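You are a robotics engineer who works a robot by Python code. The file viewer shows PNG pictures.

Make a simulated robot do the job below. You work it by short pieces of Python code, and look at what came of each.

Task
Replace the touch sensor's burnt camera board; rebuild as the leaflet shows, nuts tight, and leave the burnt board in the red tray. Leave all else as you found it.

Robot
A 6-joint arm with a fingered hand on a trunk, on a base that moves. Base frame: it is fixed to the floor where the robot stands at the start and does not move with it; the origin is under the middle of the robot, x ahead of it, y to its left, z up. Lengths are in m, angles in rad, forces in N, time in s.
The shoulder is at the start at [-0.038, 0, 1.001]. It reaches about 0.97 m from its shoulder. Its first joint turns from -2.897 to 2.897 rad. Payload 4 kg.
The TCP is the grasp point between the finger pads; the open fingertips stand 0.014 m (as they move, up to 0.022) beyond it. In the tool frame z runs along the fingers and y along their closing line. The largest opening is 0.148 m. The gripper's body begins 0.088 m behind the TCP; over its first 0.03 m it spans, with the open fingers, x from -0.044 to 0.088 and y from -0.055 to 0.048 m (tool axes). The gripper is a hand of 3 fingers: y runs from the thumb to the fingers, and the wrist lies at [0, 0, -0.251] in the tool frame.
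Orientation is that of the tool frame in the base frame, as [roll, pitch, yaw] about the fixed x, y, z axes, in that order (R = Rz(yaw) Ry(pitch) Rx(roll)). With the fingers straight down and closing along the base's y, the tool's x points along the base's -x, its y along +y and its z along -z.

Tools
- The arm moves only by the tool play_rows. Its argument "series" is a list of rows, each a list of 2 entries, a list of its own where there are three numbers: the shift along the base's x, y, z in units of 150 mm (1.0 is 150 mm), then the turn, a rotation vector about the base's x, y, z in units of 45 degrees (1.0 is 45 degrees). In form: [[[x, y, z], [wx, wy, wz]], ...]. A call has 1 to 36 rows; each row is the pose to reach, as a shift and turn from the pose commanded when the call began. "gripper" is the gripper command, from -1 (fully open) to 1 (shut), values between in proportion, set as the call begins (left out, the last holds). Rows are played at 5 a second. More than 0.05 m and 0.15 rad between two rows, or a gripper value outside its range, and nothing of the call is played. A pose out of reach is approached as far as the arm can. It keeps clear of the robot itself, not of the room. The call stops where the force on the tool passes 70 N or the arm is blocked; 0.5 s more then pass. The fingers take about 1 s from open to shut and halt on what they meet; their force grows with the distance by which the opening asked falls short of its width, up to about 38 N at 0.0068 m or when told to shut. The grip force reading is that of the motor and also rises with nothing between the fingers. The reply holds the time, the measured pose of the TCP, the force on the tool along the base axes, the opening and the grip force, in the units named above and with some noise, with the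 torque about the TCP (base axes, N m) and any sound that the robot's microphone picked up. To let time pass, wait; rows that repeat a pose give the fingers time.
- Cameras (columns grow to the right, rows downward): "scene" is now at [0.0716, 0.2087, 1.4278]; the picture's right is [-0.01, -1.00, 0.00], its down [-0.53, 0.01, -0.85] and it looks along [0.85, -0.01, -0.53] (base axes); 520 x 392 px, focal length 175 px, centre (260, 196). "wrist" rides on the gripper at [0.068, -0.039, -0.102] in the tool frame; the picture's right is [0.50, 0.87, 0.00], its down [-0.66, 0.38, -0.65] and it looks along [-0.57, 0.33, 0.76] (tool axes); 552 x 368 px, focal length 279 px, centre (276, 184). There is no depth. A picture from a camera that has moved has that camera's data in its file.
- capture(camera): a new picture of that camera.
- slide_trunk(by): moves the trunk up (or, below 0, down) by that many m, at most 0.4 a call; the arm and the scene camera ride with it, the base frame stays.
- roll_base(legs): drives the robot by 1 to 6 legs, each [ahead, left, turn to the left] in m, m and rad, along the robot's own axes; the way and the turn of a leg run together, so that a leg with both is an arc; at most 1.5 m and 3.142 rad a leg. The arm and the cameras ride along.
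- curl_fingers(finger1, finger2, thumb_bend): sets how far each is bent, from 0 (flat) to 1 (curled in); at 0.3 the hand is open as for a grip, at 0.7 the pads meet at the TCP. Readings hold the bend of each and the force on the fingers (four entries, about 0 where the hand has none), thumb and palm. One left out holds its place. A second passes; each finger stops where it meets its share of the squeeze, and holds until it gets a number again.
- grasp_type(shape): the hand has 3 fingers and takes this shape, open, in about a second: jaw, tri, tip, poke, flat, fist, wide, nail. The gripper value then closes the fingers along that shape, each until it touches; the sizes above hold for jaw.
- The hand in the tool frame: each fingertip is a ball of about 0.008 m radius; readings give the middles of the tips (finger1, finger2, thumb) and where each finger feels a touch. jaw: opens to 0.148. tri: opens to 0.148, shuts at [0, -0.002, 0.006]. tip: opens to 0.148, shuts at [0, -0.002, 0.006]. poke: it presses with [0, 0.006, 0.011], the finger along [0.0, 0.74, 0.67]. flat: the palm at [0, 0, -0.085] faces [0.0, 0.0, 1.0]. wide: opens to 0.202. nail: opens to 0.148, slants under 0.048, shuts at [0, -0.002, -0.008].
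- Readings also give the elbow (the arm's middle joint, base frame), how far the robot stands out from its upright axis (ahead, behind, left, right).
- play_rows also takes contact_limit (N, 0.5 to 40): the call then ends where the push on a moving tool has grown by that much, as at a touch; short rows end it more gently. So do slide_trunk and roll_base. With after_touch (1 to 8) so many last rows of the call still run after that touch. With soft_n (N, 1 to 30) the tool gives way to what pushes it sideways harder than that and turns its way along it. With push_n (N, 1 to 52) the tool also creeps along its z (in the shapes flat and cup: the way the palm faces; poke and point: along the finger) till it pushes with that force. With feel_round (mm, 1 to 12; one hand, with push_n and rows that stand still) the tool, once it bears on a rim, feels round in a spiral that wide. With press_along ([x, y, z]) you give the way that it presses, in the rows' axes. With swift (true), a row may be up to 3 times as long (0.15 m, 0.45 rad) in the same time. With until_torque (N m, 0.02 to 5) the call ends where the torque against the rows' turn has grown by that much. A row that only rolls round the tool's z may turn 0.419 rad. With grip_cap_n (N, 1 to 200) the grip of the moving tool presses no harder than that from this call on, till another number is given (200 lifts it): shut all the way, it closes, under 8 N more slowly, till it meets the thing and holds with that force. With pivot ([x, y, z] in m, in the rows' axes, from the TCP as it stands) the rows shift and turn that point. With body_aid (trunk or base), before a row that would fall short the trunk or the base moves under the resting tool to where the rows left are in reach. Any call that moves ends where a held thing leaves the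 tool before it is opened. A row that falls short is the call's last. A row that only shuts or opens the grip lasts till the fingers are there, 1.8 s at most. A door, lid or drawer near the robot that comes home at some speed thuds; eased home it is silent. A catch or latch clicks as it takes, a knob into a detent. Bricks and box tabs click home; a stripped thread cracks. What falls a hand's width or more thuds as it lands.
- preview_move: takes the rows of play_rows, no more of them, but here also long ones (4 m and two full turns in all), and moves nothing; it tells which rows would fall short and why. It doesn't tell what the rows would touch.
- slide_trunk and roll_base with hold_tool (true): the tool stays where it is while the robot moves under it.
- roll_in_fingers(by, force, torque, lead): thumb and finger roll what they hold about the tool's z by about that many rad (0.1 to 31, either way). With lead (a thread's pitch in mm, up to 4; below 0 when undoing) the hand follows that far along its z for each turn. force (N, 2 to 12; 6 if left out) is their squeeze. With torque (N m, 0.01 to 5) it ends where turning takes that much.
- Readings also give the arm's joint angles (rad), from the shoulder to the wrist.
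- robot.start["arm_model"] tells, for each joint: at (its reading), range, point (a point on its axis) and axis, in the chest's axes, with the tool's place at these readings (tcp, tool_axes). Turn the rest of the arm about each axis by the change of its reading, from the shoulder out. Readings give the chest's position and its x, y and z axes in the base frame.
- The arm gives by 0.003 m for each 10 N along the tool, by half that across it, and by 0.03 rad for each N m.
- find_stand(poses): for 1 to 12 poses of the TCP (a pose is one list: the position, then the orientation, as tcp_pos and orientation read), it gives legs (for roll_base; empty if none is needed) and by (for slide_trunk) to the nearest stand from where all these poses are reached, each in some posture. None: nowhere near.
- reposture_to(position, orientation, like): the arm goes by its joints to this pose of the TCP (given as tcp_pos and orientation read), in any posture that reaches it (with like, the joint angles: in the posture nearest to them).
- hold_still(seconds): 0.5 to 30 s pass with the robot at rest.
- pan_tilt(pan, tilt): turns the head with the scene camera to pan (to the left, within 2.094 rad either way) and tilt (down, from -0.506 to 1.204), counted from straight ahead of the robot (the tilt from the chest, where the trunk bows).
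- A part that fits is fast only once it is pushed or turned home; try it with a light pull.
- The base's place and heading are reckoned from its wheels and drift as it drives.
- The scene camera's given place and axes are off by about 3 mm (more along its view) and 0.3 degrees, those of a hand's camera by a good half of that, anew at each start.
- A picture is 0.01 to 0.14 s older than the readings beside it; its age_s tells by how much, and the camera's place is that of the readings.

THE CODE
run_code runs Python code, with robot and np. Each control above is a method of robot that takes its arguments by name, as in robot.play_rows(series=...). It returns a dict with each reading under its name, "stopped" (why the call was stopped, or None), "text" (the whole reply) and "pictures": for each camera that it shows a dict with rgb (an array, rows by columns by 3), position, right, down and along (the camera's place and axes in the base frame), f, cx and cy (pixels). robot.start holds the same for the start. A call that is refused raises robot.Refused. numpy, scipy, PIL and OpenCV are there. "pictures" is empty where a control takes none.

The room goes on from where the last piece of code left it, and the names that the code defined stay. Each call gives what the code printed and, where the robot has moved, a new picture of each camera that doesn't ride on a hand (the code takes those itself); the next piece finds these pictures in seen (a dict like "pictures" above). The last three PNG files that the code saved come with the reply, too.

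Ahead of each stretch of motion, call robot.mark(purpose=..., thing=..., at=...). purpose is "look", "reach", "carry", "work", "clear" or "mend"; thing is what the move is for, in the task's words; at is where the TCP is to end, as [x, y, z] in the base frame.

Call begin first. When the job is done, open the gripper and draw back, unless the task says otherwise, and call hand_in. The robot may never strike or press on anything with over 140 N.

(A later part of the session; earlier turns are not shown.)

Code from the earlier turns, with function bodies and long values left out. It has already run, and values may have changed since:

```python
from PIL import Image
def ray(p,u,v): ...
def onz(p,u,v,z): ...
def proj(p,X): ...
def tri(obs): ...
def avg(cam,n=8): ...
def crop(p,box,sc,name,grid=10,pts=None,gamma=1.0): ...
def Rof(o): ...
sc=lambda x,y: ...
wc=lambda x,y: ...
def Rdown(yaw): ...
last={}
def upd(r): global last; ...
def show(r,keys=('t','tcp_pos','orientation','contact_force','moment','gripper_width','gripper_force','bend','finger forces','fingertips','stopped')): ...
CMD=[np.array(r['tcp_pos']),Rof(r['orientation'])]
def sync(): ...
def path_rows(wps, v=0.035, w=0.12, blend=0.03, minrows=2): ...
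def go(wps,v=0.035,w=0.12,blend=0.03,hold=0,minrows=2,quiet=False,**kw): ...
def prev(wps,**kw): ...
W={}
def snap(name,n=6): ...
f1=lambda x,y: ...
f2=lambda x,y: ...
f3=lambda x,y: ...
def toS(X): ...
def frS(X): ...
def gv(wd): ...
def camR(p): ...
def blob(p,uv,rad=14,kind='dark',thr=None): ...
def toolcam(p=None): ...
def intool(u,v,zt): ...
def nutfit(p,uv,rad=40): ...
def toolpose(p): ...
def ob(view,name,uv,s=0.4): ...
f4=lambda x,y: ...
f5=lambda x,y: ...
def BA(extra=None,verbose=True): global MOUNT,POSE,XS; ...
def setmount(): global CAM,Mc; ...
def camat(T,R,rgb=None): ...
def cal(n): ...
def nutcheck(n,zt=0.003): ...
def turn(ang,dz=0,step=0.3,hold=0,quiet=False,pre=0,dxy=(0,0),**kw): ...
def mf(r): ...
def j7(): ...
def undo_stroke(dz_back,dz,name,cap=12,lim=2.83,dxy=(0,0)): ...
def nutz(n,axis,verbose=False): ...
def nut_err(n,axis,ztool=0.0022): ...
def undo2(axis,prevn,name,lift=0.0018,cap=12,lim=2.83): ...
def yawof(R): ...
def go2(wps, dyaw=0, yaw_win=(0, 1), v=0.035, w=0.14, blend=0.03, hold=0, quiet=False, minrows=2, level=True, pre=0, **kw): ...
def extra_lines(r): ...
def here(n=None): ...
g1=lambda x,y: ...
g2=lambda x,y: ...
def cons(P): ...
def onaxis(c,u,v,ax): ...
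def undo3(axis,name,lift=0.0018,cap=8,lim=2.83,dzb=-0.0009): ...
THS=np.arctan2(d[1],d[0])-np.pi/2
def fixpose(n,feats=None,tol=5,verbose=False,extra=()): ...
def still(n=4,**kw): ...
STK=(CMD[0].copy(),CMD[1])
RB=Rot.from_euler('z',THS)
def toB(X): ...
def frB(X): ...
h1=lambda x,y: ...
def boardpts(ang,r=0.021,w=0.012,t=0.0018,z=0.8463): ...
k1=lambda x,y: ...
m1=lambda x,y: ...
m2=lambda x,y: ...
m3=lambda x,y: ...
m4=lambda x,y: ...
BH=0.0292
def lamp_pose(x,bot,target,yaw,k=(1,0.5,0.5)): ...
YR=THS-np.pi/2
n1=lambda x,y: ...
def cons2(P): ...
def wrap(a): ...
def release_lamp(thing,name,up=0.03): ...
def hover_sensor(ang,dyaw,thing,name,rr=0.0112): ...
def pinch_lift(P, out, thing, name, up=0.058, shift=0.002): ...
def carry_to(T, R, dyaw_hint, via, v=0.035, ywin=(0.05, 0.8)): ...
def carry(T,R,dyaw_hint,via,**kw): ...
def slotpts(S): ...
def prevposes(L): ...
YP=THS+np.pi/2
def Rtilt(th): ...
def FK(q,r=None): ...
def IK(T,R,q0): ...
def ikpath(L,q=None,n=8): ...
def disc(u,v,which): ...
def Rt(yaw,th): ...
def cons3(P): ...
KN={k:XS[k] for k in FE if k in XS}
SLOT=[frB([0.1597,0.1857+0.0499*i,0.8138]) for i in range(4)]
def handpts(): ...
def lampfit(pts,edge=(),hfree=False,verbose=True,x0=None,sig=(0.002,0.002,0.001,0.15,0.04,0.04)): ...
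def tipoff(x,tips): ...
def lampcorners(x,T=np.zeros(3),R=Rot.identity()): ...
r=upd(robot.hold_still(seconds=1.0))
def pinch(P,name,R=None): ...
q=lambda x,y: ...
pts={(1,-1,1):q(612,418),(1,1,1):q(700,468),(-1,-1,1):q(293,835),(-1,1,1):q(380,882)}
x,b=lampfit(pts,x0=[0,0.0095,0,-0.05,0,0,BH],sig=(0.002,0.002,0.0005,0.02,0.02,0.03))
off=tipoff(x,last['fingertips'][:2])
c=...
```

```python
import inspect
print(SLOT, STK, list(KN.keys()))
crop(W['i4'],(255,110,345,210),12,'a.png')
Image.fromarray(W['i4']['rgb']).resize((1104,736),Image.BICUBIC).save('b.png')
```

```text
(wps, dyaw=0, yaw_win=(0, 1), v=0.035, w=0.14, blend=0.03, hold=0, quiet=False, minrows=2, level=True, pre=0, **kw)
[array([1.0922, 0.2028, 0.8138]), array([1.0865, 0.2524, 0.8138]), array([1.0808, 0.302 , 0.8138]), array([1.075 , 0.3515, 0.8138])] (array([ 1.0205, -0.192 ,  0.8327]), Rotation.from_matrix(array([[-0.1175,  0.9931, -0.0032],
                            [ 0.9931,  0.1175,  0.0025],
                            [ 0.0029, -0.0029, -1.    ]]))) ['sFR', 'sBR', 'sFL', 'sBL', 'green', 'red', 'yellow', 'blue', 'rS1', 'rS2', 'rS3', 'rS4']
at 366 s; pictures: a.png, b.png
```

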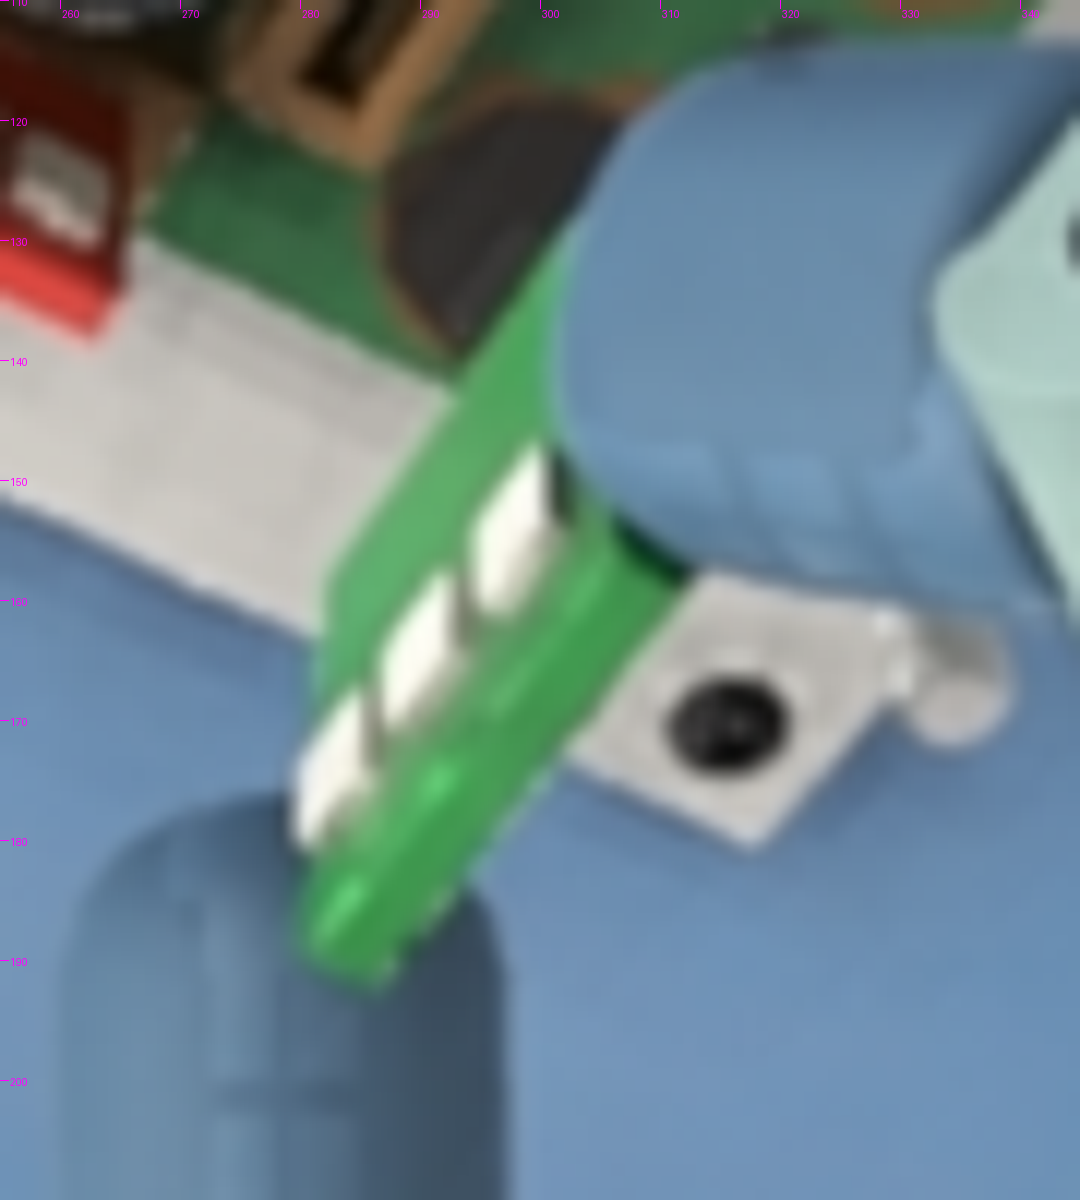

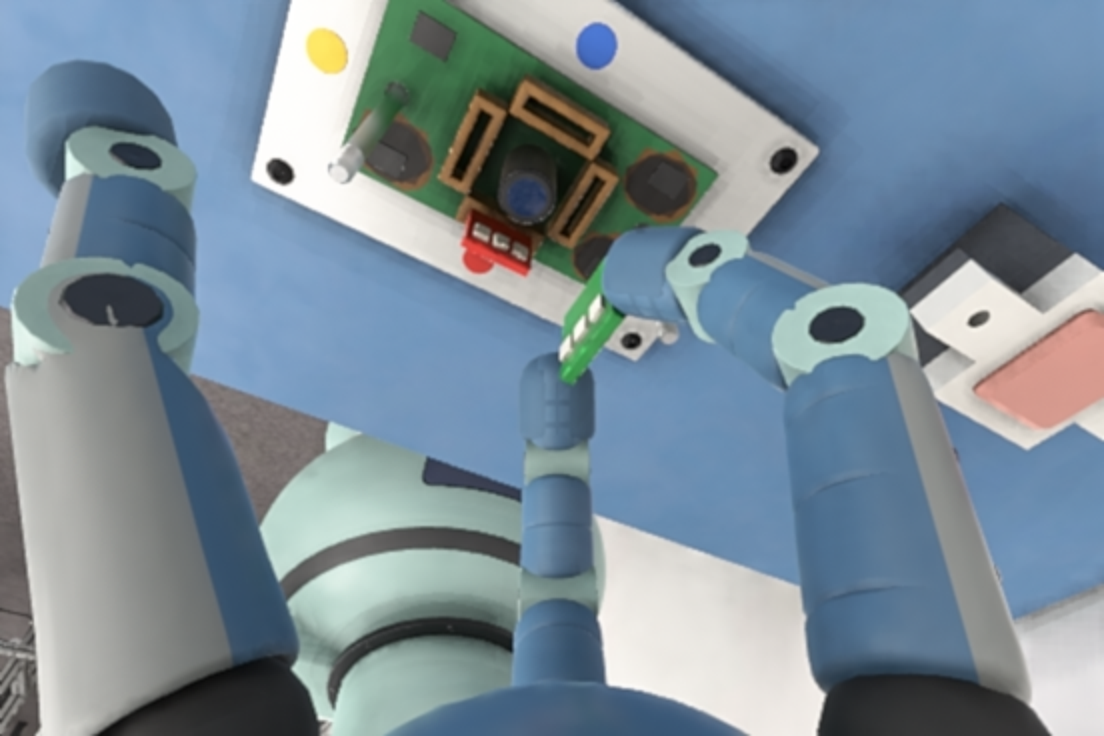

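```python
here('i4')
q=lambda x,y:(255+x/12,110+y/12)
xg,bg=lampfit({(1,-1,1):q(615,535),(1,1,1):q(698,585),(-1,-1,1):q(292,955),(-1,1,1):q(380,997),(-1,-1,0):q(328,575)},edge=[(((-1,-1,0),(1,-1,0)),q(565,235))])
print(tipoff(xg,W['i4']['tips'][:2]))
T,R=lamp_pose(xg,bg,SLOT[1]+[0,0,0.005],YR); print(T,R.as_euler('xyz'),CMD[0],j7())
```

```text
top [0.045  9.1196 0.2313] rot deg [-4.2132 -0.8637 -0.5226] h 0.0292 bottom [-0.3851 11.2672 29.3551] res 1.3
[array([17.9,  0.4,  6.9]), array([-18.1,  -0.2,   7.3])]
[1.0774 0.2515 0.8489] [-3.068  -0.0074  1.6809] [ 0.9565 -0.0107  0.9044] 1.981
at 366 s; pictures: none, as the robot has not moved
```

```python
robot.mark(purpose='carry',thing='green lamp board',at=list(T-[0,0,0.0125]))
x=CMD[0].copy()
r=carry(T,R,1.57,[x+[0,0,0.02],np.r_[T[:2],0.925]])
snap('j1',8); c=fixpose('j1',verbose=True)
Tn,Rn=POSE['j1']; print('bottom-slot',RB.inv().apply(Tn+Rn.apply(bg)-SLOT[1])*1000)
crop(c,(235,90,365,210),8,'a.png',pts=slotpts(SLOT[1])+lampcorners(xg,Tn,Rn))
Image.fromarray(W['j1']['rgb']).resize((1104,736),Image.BICUBIC).save('b.png')
```

```text
t: 369.6 | tcp_pos: [1.078, 0.2514, 0.8499] | orientation: [-3.071, -0.004, 1.682] | contact_force: [-0.5, -0.8, -0.9] | moment: [0.0, 0.0, 0.05] | gripper_width: 0.0888 | gripper_force: 3.9 | bend: [0.63, 0.63, 0.29] | finger forces: [3.5, 3.5, 0.0, 0.0, 0.1, 0.1] | fingertips: [[0.0178, 0.0099, 0.0074], [-0.0182, 0.0096, 0.0072], [-0.001, -0.0914, 0.002]] | stopped: None
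  j7 0.663 ['touch: [[0.0114, 0.0101, 0.0067], [-0.0114, 0.0103, 0.0068], -]']
  fix j1 ['rS1', 'rS2'] [-0.1779 -0.0958  0.0613 -0.0803  0.032  -0.1631] 0.2 [1.0781 0.251  0.8494] [-3.0714 -0.005   1.6822]
bottom-slot [ 0.7141 -0.6887  5.5246]
at 370 s; pictures: scene, a.png, b.png
```

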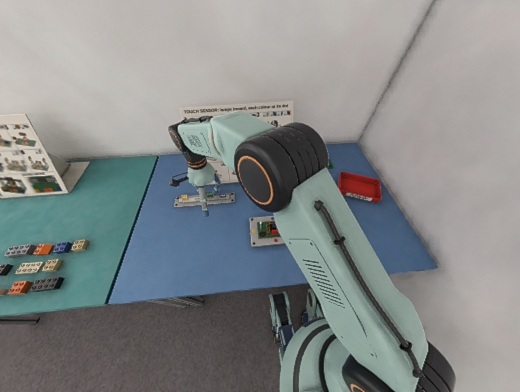

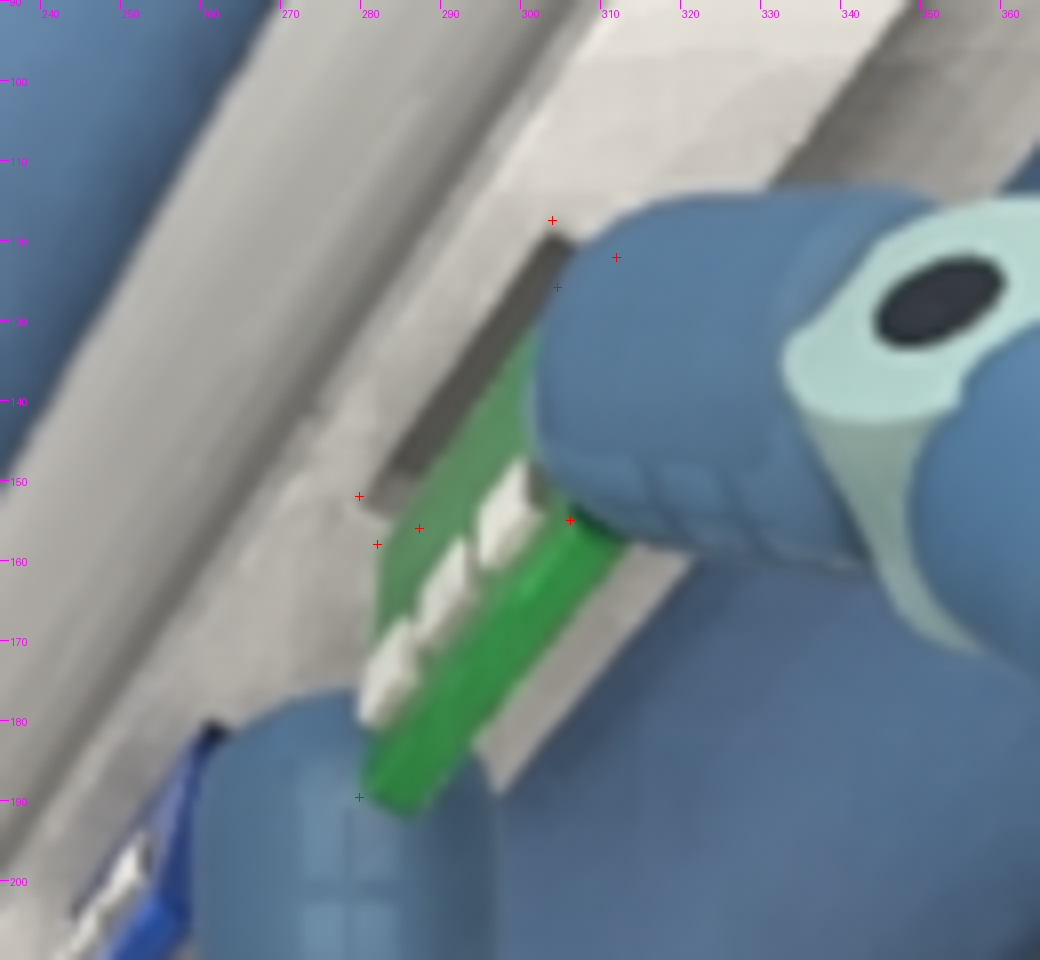

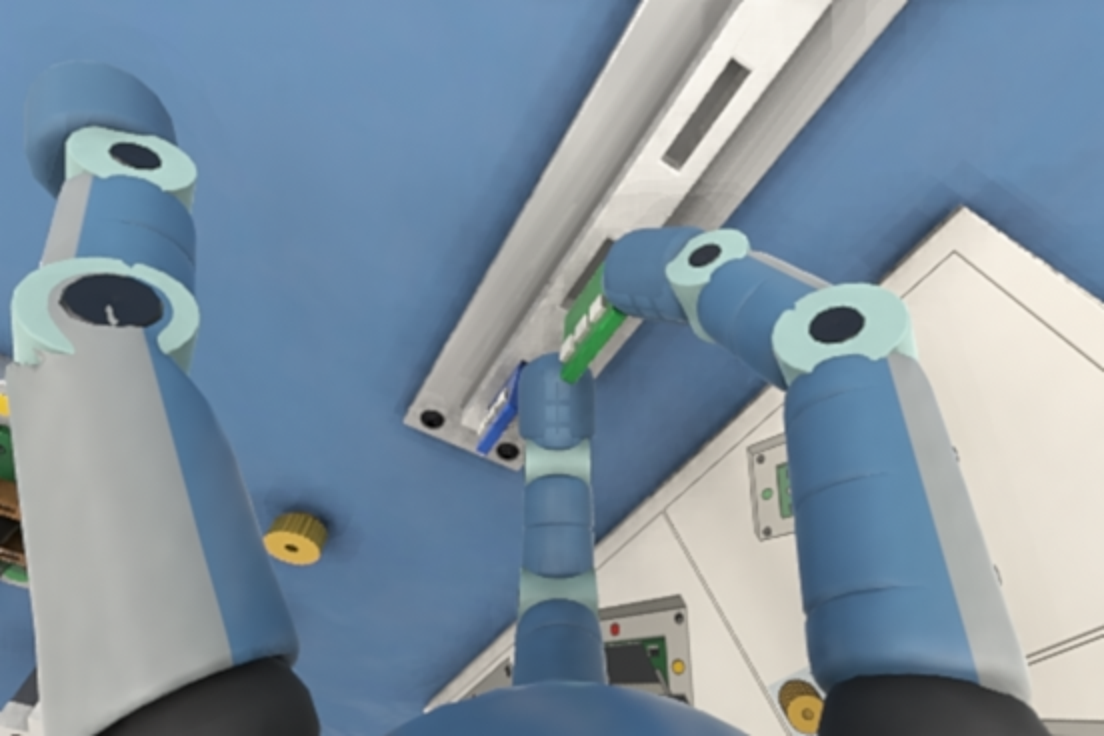

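```python
here('j1')
P=CMD[0]+RB.apply([-0.0004,0.0002,0])
r=go([(P+[0,0,-0.003],None),(P+[0,0,-0.0131],None)],v=0.003,blend=0.003,contact_limit=1.6)
snap('j2',8); c=fixpose('j2',verbose=True)
Tn,Rn=POSE['j2']; print('bottom-slot',RB.inv().apply(Tn+Rn.apply(bg)-SLOT[1])*1000, (Tn+Rn.apply(bg))[2],extra_lines(r))
crop(c,(215,90,365,240),7,'a.png',pts=slotpts(SLOT[1])+lampcorners(xg,Tn,Rn))
```

```text
t: 371.2 | tcp_pos: [1.0784, 0.2512, 0.8359] | orientation: [-3.071, -0.004, 1.682] | contact_force: [-0.1, 0.1, 1.1] | moment: [-0.01, -0.01, -0.04] | gripper_width: 0.0888 | gripper_force: 3.7 | bend: [0.63, 0.63, 0.29] | finger forces: [3.7, 3.6, 0.0, 0.0, 0.0, 0.0] | fingertips: [[0.0178, 0.0099, 0.0074], [-0.0182, 0.0096, 0.0072], [-0.001, -0.0914, 0.002]] | stopped: None
  fix j2 ['rS1', 'rS2'] [ 0.0564  0.3274 -0.2652  0.2807  0.0014  0.0918] 0.3 [1.0776 0.2509 0.8359] [-3.0708 -0.0056  1.6822]
bottom-slot [ 0.1757 -0.6844 -8.0281] 0.8057719350705942 ['touch: [[0.0119, 0.0096, 0.007], [-0.0116, 0.0102, 0.0067], -]']
at 371 s; pictures: scene, a.png
```

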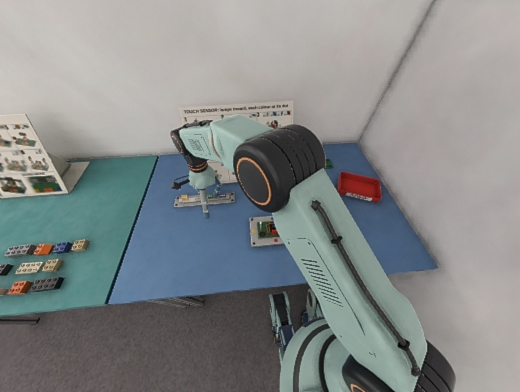

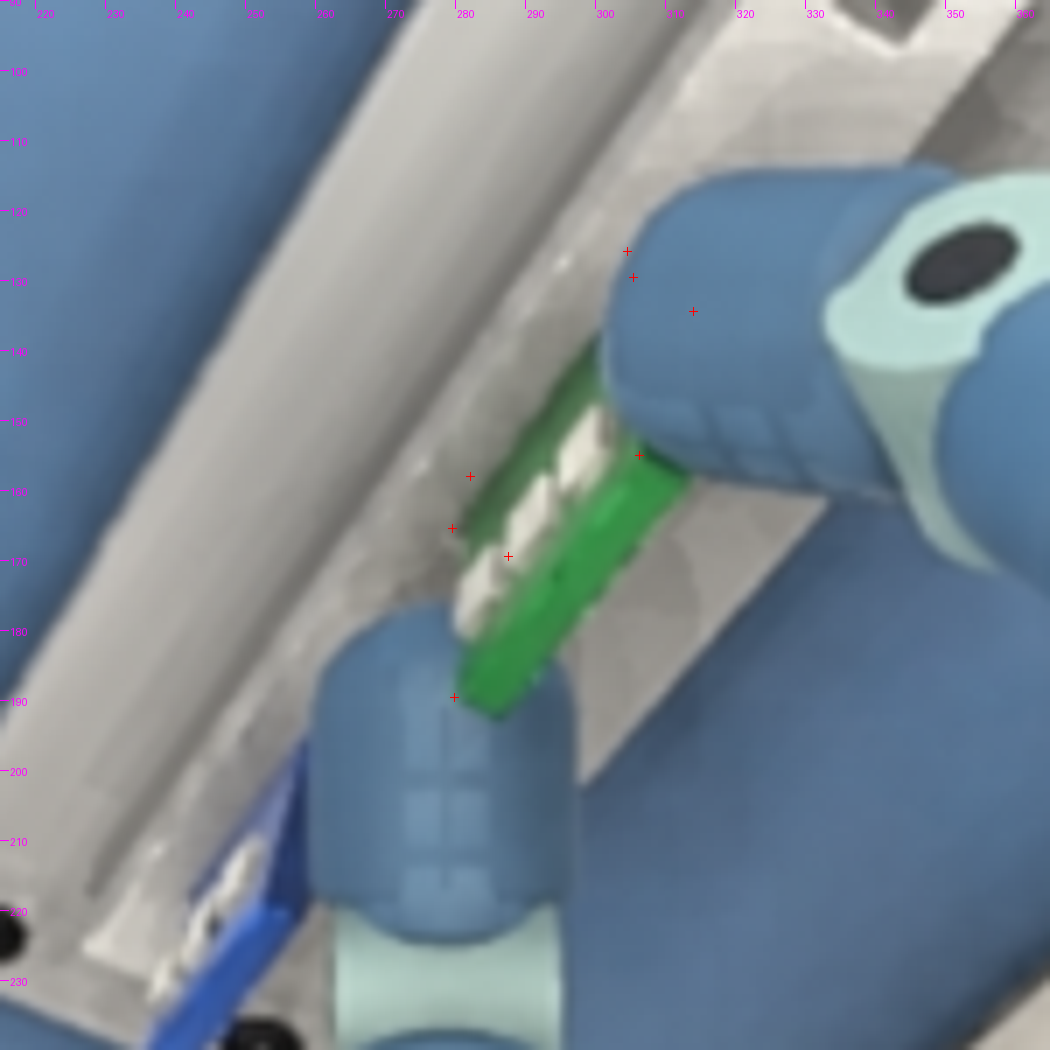

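```python
here('j2'); GREENSET=(CMD[0].copy(),CMD[1])
c=release_lamp('green lamp board','j3')
crop(c,(215,60,365,210),7,'a.png',pts=slotpts(SLOT[1])+slotpts(SLOT[2]))
Image.fromarray(W['j3']['rgb']).resize((1104,736),Image.BICUBIC).save('b.png')
print(j7())
```

```text
released [0.59, 0.59, 0.29] [0.0, 0.1, 0.0, 0.0, 0.0, 0.1] [[0.0239, 0.0135, 0.007], [-0.0234, 0.0143, 0.0072]]
  fix j3 ['rS1'] [ 0.3358  0.8146 -0.5498  0.7389 -0.1555  0.2716] 0.7 [1.0768 0.2516 0.8667] [-3.0717 -0.0066  1.6838]
0.665
at 374 s; pictures: scene, a.png, b.png
```

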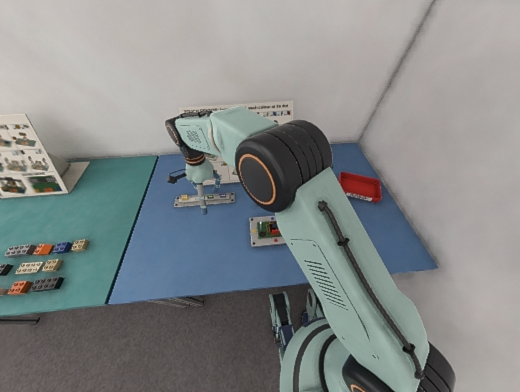

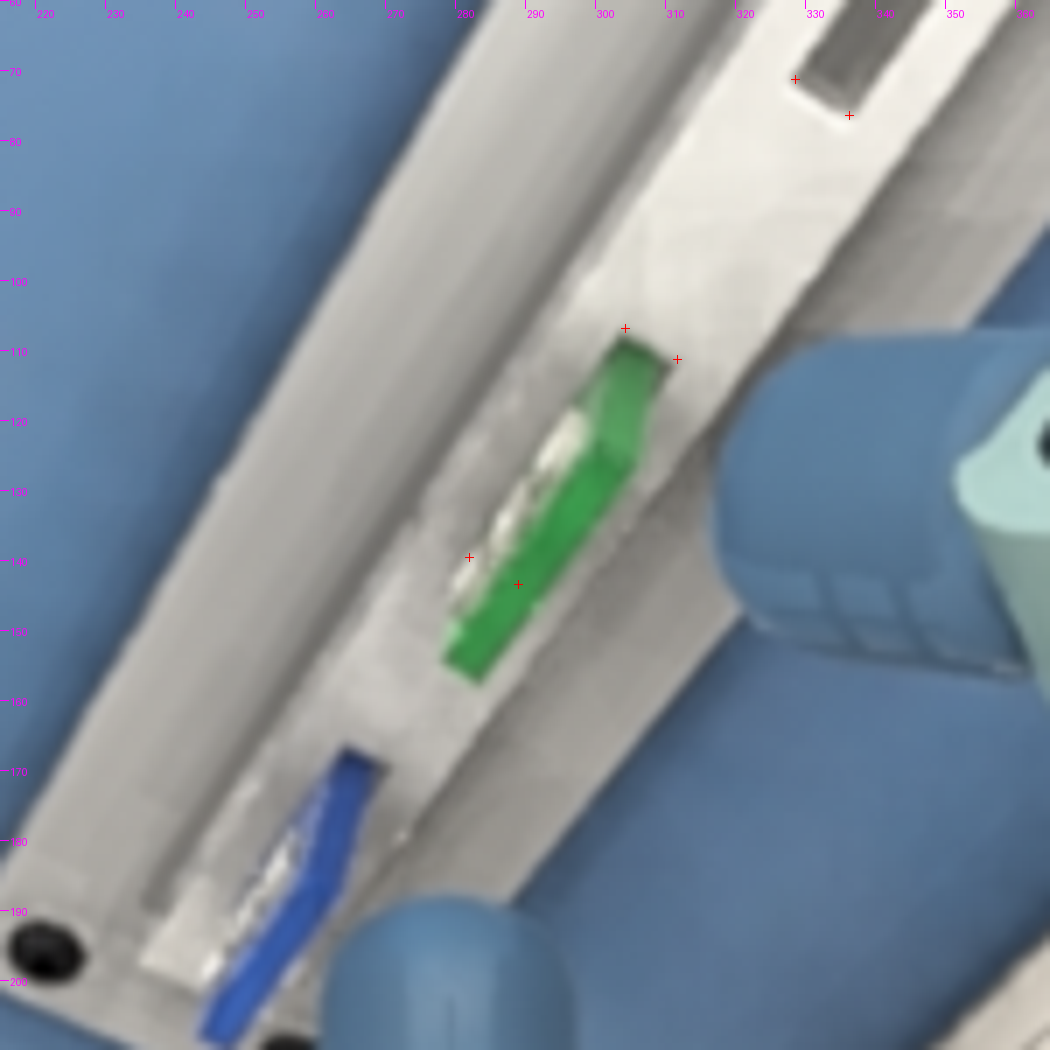

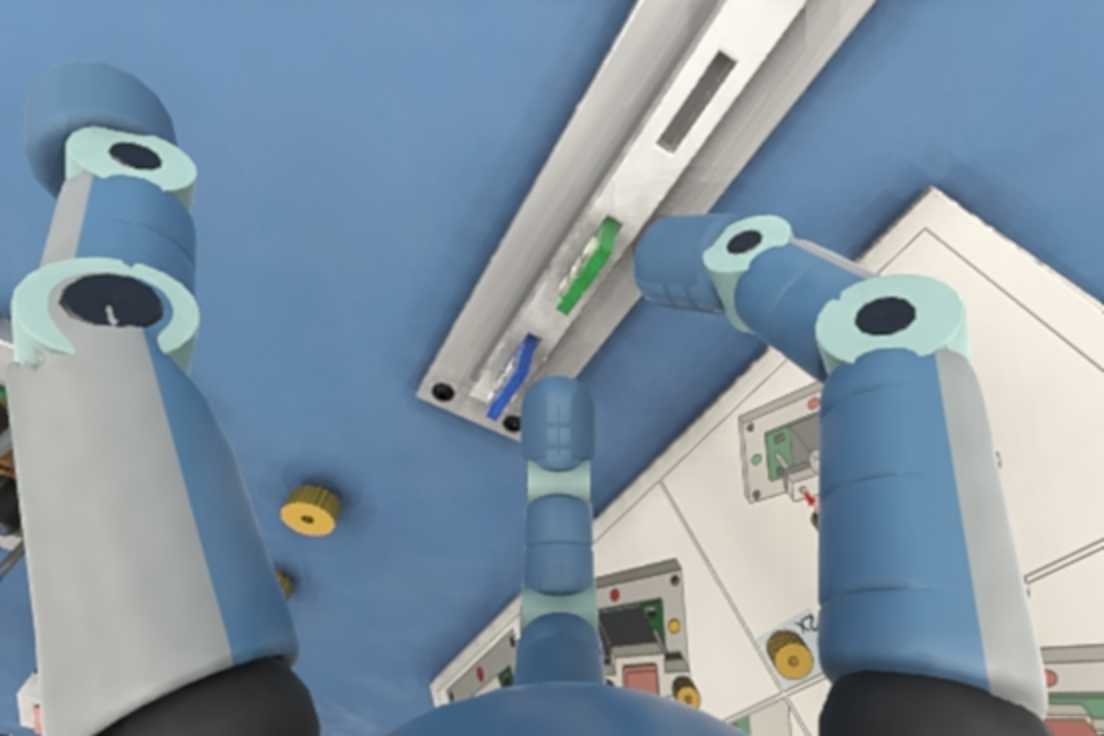

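```python
def unwrap_rows(rows):
    prev=np.zeros(3); out=[]
    for d,rv in rows:
        rv=np.array(rv)*np.pi/4; n=np.linalg.norm(rv)
        if n>1e-6:
            alt=rv*(1-2*np.pi/n)
            if np.linalg.norm(alt-prev)<np.linalg.norm(rv-prev): rv=alt
        prev=rv; out.append([d,list(map(float,rv/(np.pi/4)))])
    return out
def carry(T,R,dyaw_hint,via,preview=False,**kw):
    g={k:kw.pop(k) for k in('gripper','grip_cap_n') if k in kw}
    rows=unwrap_rows(carry_to(T,R,dyaw_hint,via,**kw))
    if preview: print(len(rows),robot.preview_move(series=rows)['text']); return rows
    r=upd(robot.play_rows(series=rows,**g)); show(r); print('  j7',j7(),extra_lines(r))
    if r['stopped']: sync()
    else: CMD[0]=np.array(T,float); CMD[1]=R
    return r
here('j3')
Pr=frB([-0.0098,0,0.866]); x=CMD[0].copy()
rows=carry(Pr,Rdown(YP),np.pi,[[x[0],x[1],0.912],[Pr[0],Pr[1],0.92]],preview=True,ywin=(0.1,0.82))
print(np.array([r[1] for r in rows])[-10:]*np.pi/4)
```

```text
29 every row is in reach
fingertips at the last pose, as now bent (base frame): [[0.935, -0.026, 0.859], [0.929, 0.021, 0.859], [1.037, 0.009, 0.863]]
[[ 0.0733 -0.0207  2.5543]
 [ 0.0814 -0.0169  2.6928]
 [ 0.0899 -0.0123  2.8313]
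 [ 0.0987 -0.0066  2.9697]
 [ 0.108   0.0003  3.1081]
 [ 0.1103  0.0021  3.1414]
 [ 0.1103  0.0021  3.1414]
 [ 0.1103  0.0021  3.1414]
 [ 0.1103  0.0021  3.1414]
 [ 0.1103  0.0021  3.1414]]
at 374 s; pictures: scene
```

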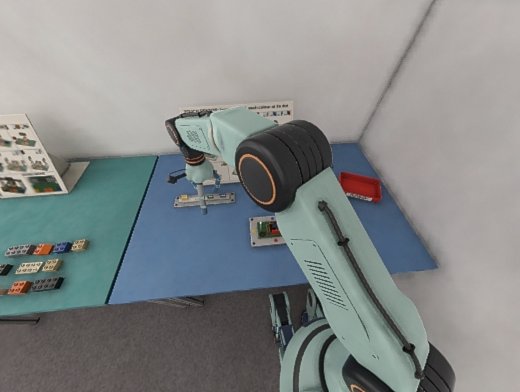

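```python
robot.mark(purpose='reach',thing='red lamp board',at=list(frB([-0.0098,0,0.8463])))
carry(Pr,Rdown(YP),np.pi,[[x[0],x[1],0.912],[Pr[0],Pr[1],0.92]],ywin=(0.1,0.82))
snap('k1',8); c=fixpose('k1',verbose=True); print(toB(POSE['k1'][0]),wrap(yawof(POSE['k1'][1])-THS))
crop(c,(235,90,365,210),8,'a.png',pts=boardpts(np.pi))
Image.fromarray(W['k1']['rgb']).resize((1104,736),Image.BICUBIC).save('b.png')
```

```text
t: 379.5 | tcp_pos: [0.9461, -0.0021, 0.8642] | orientation: [3.138, 0.001, -1.461] | contact_force: [-0.6, 0.0, -0.2] | moment: [0.01, 0.03, -0.01] | gripper_width: 0.0939 | gripper_force: 0.0 | bend: [0.59, 0.59, 0.29] | finger forces: [0.0, 0.1, 0.0, 0.0, 0.0, 0.0] | fingertips: [[0.0234, 0.0141, 0.0064], [-0.0237, 0.014, 0.0062], [-0.001, -0.0914, 0.002]] | stopped: None
  j7 -2.67 []
  fix k1 ['sFR', 'sBL', 'blue'] [ 0.0315  1.0691  0.6016  0.1601 -0.0606  0.4532] 1.4 [ 0.9457 -0.0003  0.8651] [ 3.1377  0.0012 -1.4596]
[-0.0092  0.0008  0.8651] 1.567098850779714
at 379 s; pictures: scene, a.png, b.png
```

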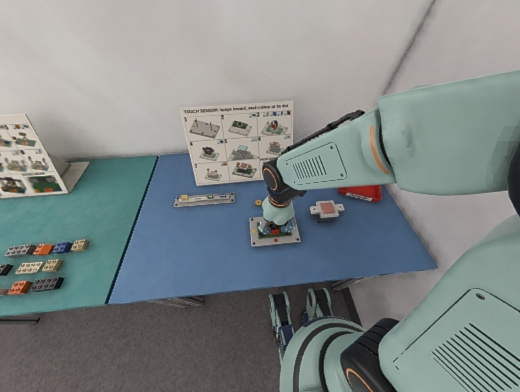

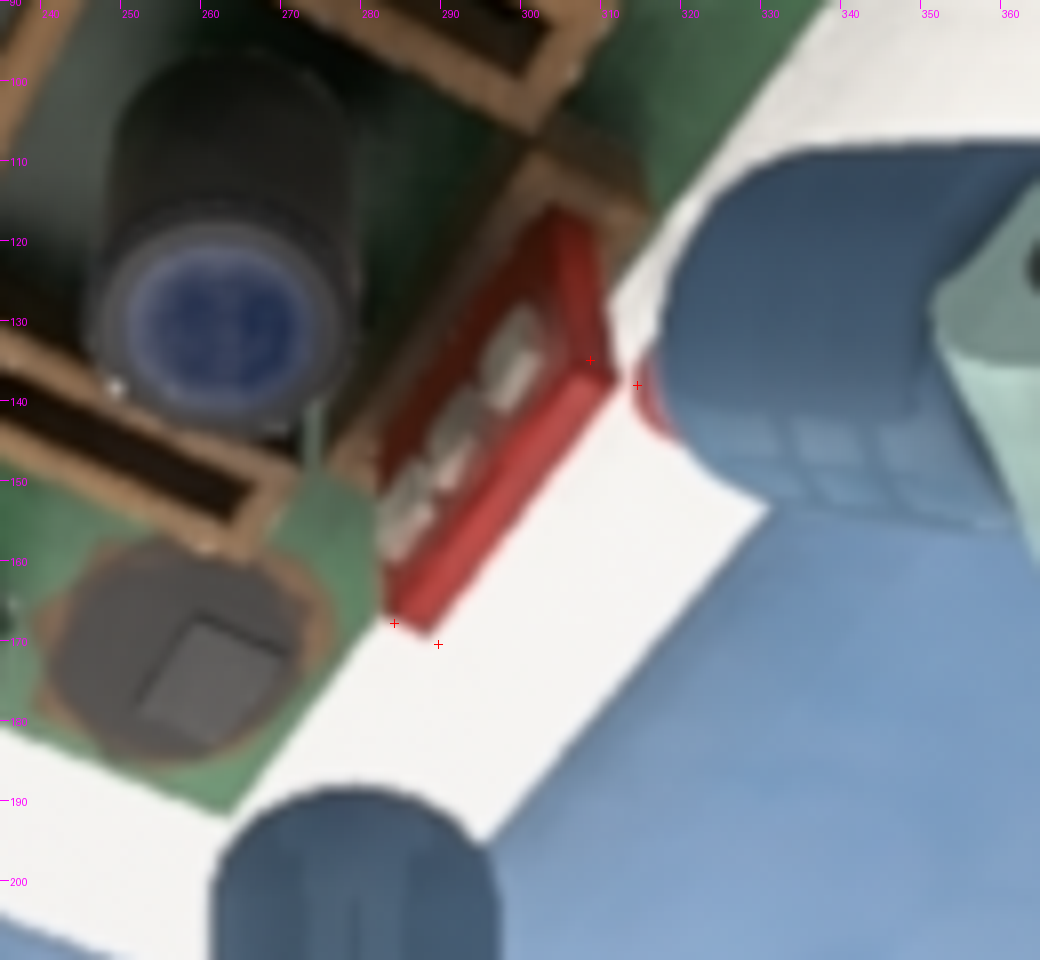

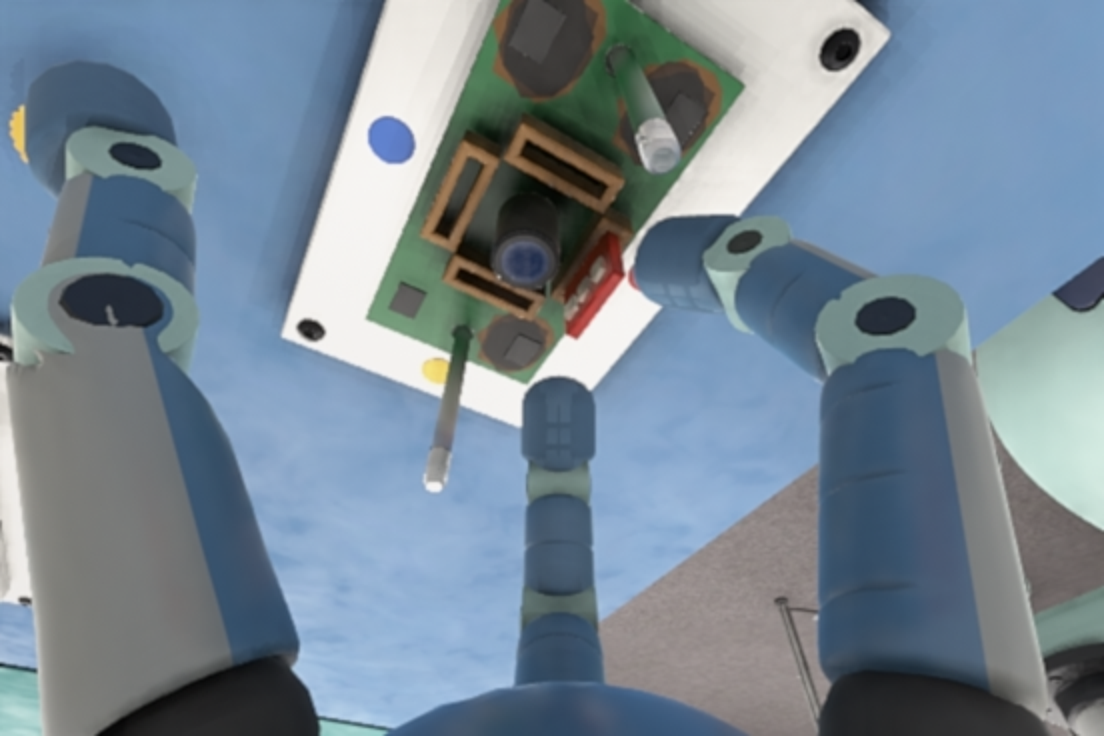

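```python
q8=lambda x,y:(235+x/8,90+y/8)
C=np.array([toB(onz(c,*q8(*p),0.8463)) for p in[(578,368),(617,383),(385,617),(427,637)]]); print(C*1000,C.mean(0)*1000)
```

```text
[[-18.8121 -11.1917 846.3   ]
 [-21.5742 -11.504  846.3   ]
 [-18.33    11.8036 846.3   ]
 [-21.7539  11.8645 846.3   ]] [-20.1175   0.2431 846.3   ]
at 379 s; pictures: none, as the robot has not moved
```

```python
here('k1')
c=pinch(frB([-0.0091,0.0002,0.8463]),'k2',Rdown(YP))
crop(c,(255,110,345,210),12,'a.png')
crop(cal('k2o'),(255,110,345,210),12,'b.png',pts=boardpts(np.pi,r=0.0201))
```

```text
fix k2o ['sFR', 'sBL', 'blue'] [ 0.3674  0.7362  0.8657 -0.3836  0.0053 -0.2144] 1.9 [ 0.9459 -0.0014  0.8467] [-3.1412  0.0003 -1.4527]
err [ 0.0971 -0.562   0.3796] [0.1, 0.1, 0.0, 0.1, 0.0, 0.1]
touch [1.0, 1.3] held [3.3, 3.5, 0.0, 0.0, 0.0, 0.1] [[0.0181, 0.0105, 0.0067], [-0.0173, 0.0101, 0.007]] ['touch: [[0.0119, 0.0103, 0.0071], [-0.0117, 0.0097, 0.0073], -]']
  fix k2 ['sFR', 'sBL', 'blue'] [ 0.4634  0.7435  0.8755 -0.2464 -0.0275 -0.2647] 1.8 [ 0.9459 -0.0012  0.8469] [-3.1408  0.0007 -1.4529]
at 382 s; pictures: scene, a.png, b.png
```

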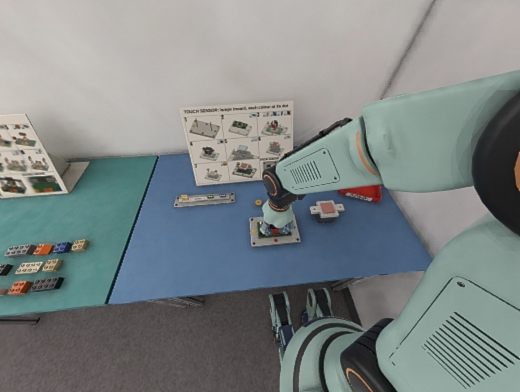

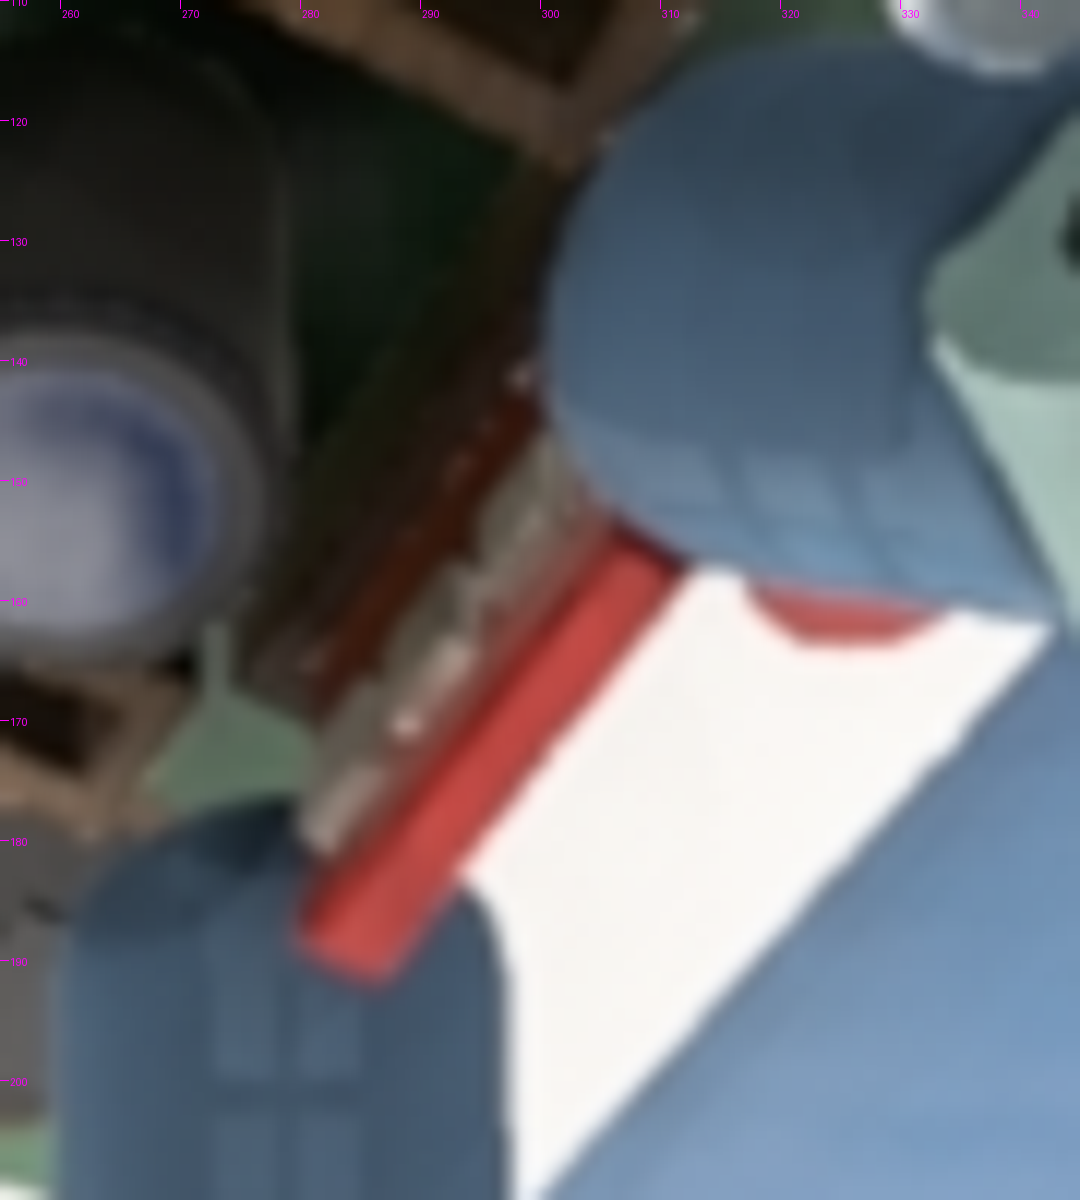

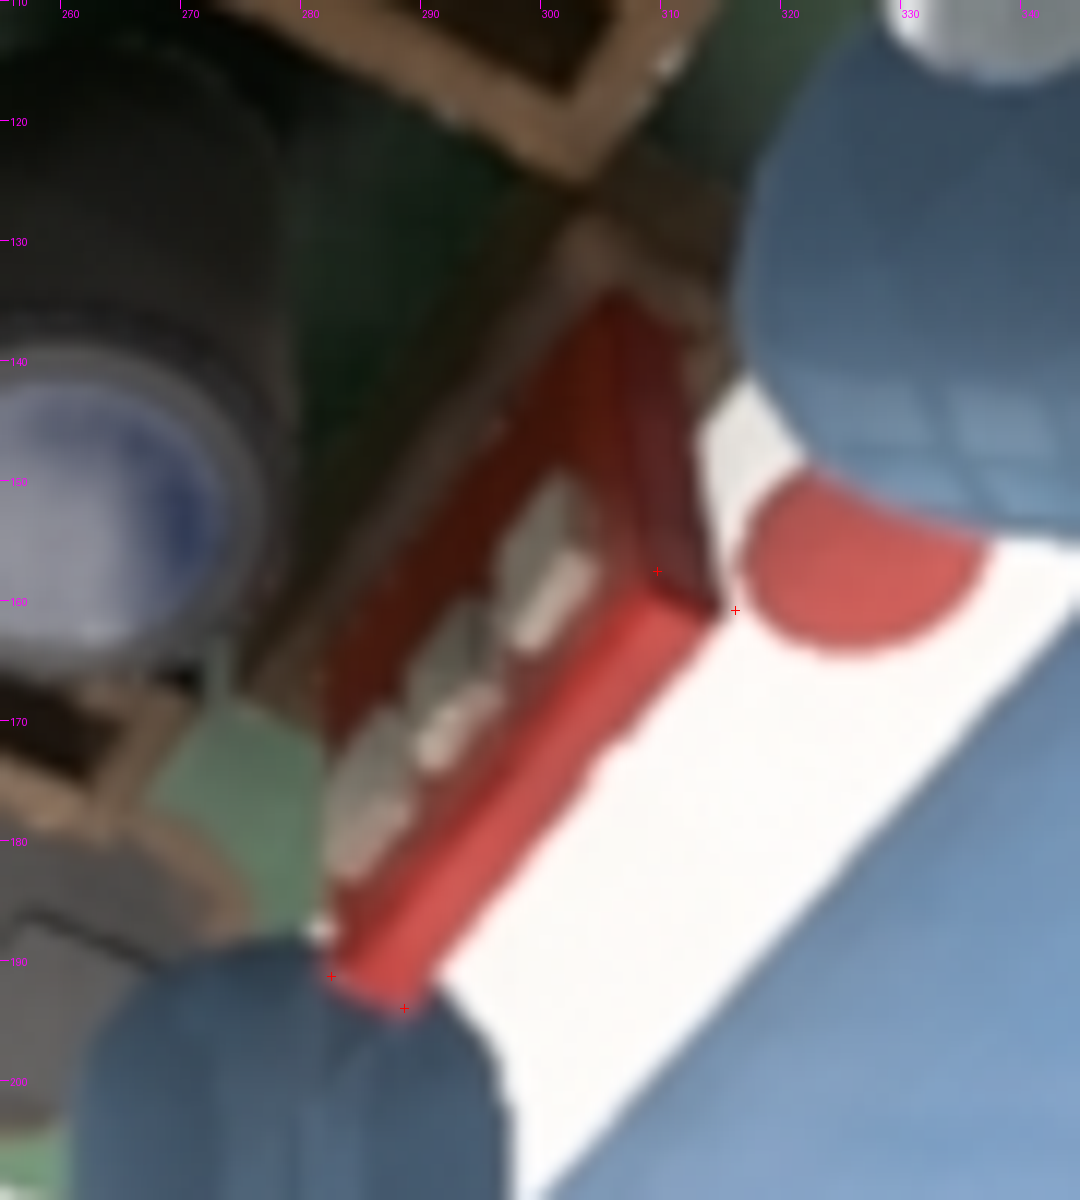

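```python
xr,br=lampfit({(1,-1,1):q(612,528),(1,1,1):q(687,575),(-1,-1,1):q(290,942),(-1,1,1):q(382,990)},x0=[0,0.009,0,-0.06,0,0,BH],sig=(0.002,0.002,0.001,0.02,0.02,0.04))
print(tipoff(xr,W['k2']['tips'][:2]))
here('k2')
robot.mark(purpose='carry',thing='red lamp board',at=list(SLOT[2]+[0,0,0.022]))
r=go([(CMD[0]+[0,0,0.012],None),(CMD[0]+[0,0,0.056],None)],v=0.007,blend=0.004)
snap('k3',8); c=fixpose('k3',verbose=True)
crop(c,(255,110,345,210),12,'a.png')
```

```text
top [ 0.5234  8.6152 -0.0625] rot deg [-3.7445 -0.2572 -1.1164] h 0.0292 bottom [ 0.411  10.5233 29.0748] res 1.5
[array([17.6,  1.8,  6.8]), array([-17.8,   0.7,   7.2])]
t: 384.7 | tcp_pos: [0.9459, -0.0012, 0.9021] | orientation: [-3.138, 0.001, -1.454] | contact_force: [-1.1, 0.2, 0.1] | moment: [0.0, -0.03, -0.02] | gripper_width: 0.0869 | gripper_force: 0.1 | bend: [0.66, 0.66, 0.29] | finger forces: [0.0, 0.0, 0.1, 0.0, 0.0, 0.0] | fingertips: [[0.0133, 0.009, 0.0054], [-0.0128, 0.0107, 0.0052], [-0.001, -0.0914, 0.002]] | stopped: None
  fix k3 ['sFR', 'sBL', 'red', 'blue'] [ 0.0145  0.2737  0.0411 -0.0727  0.181  -0.1075] 1.4 [ 0.9456 -0.001   0.902 ] [-3.1395  0.0008 -1.453 ]
at 385 s; pictures: scene, a.png
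```

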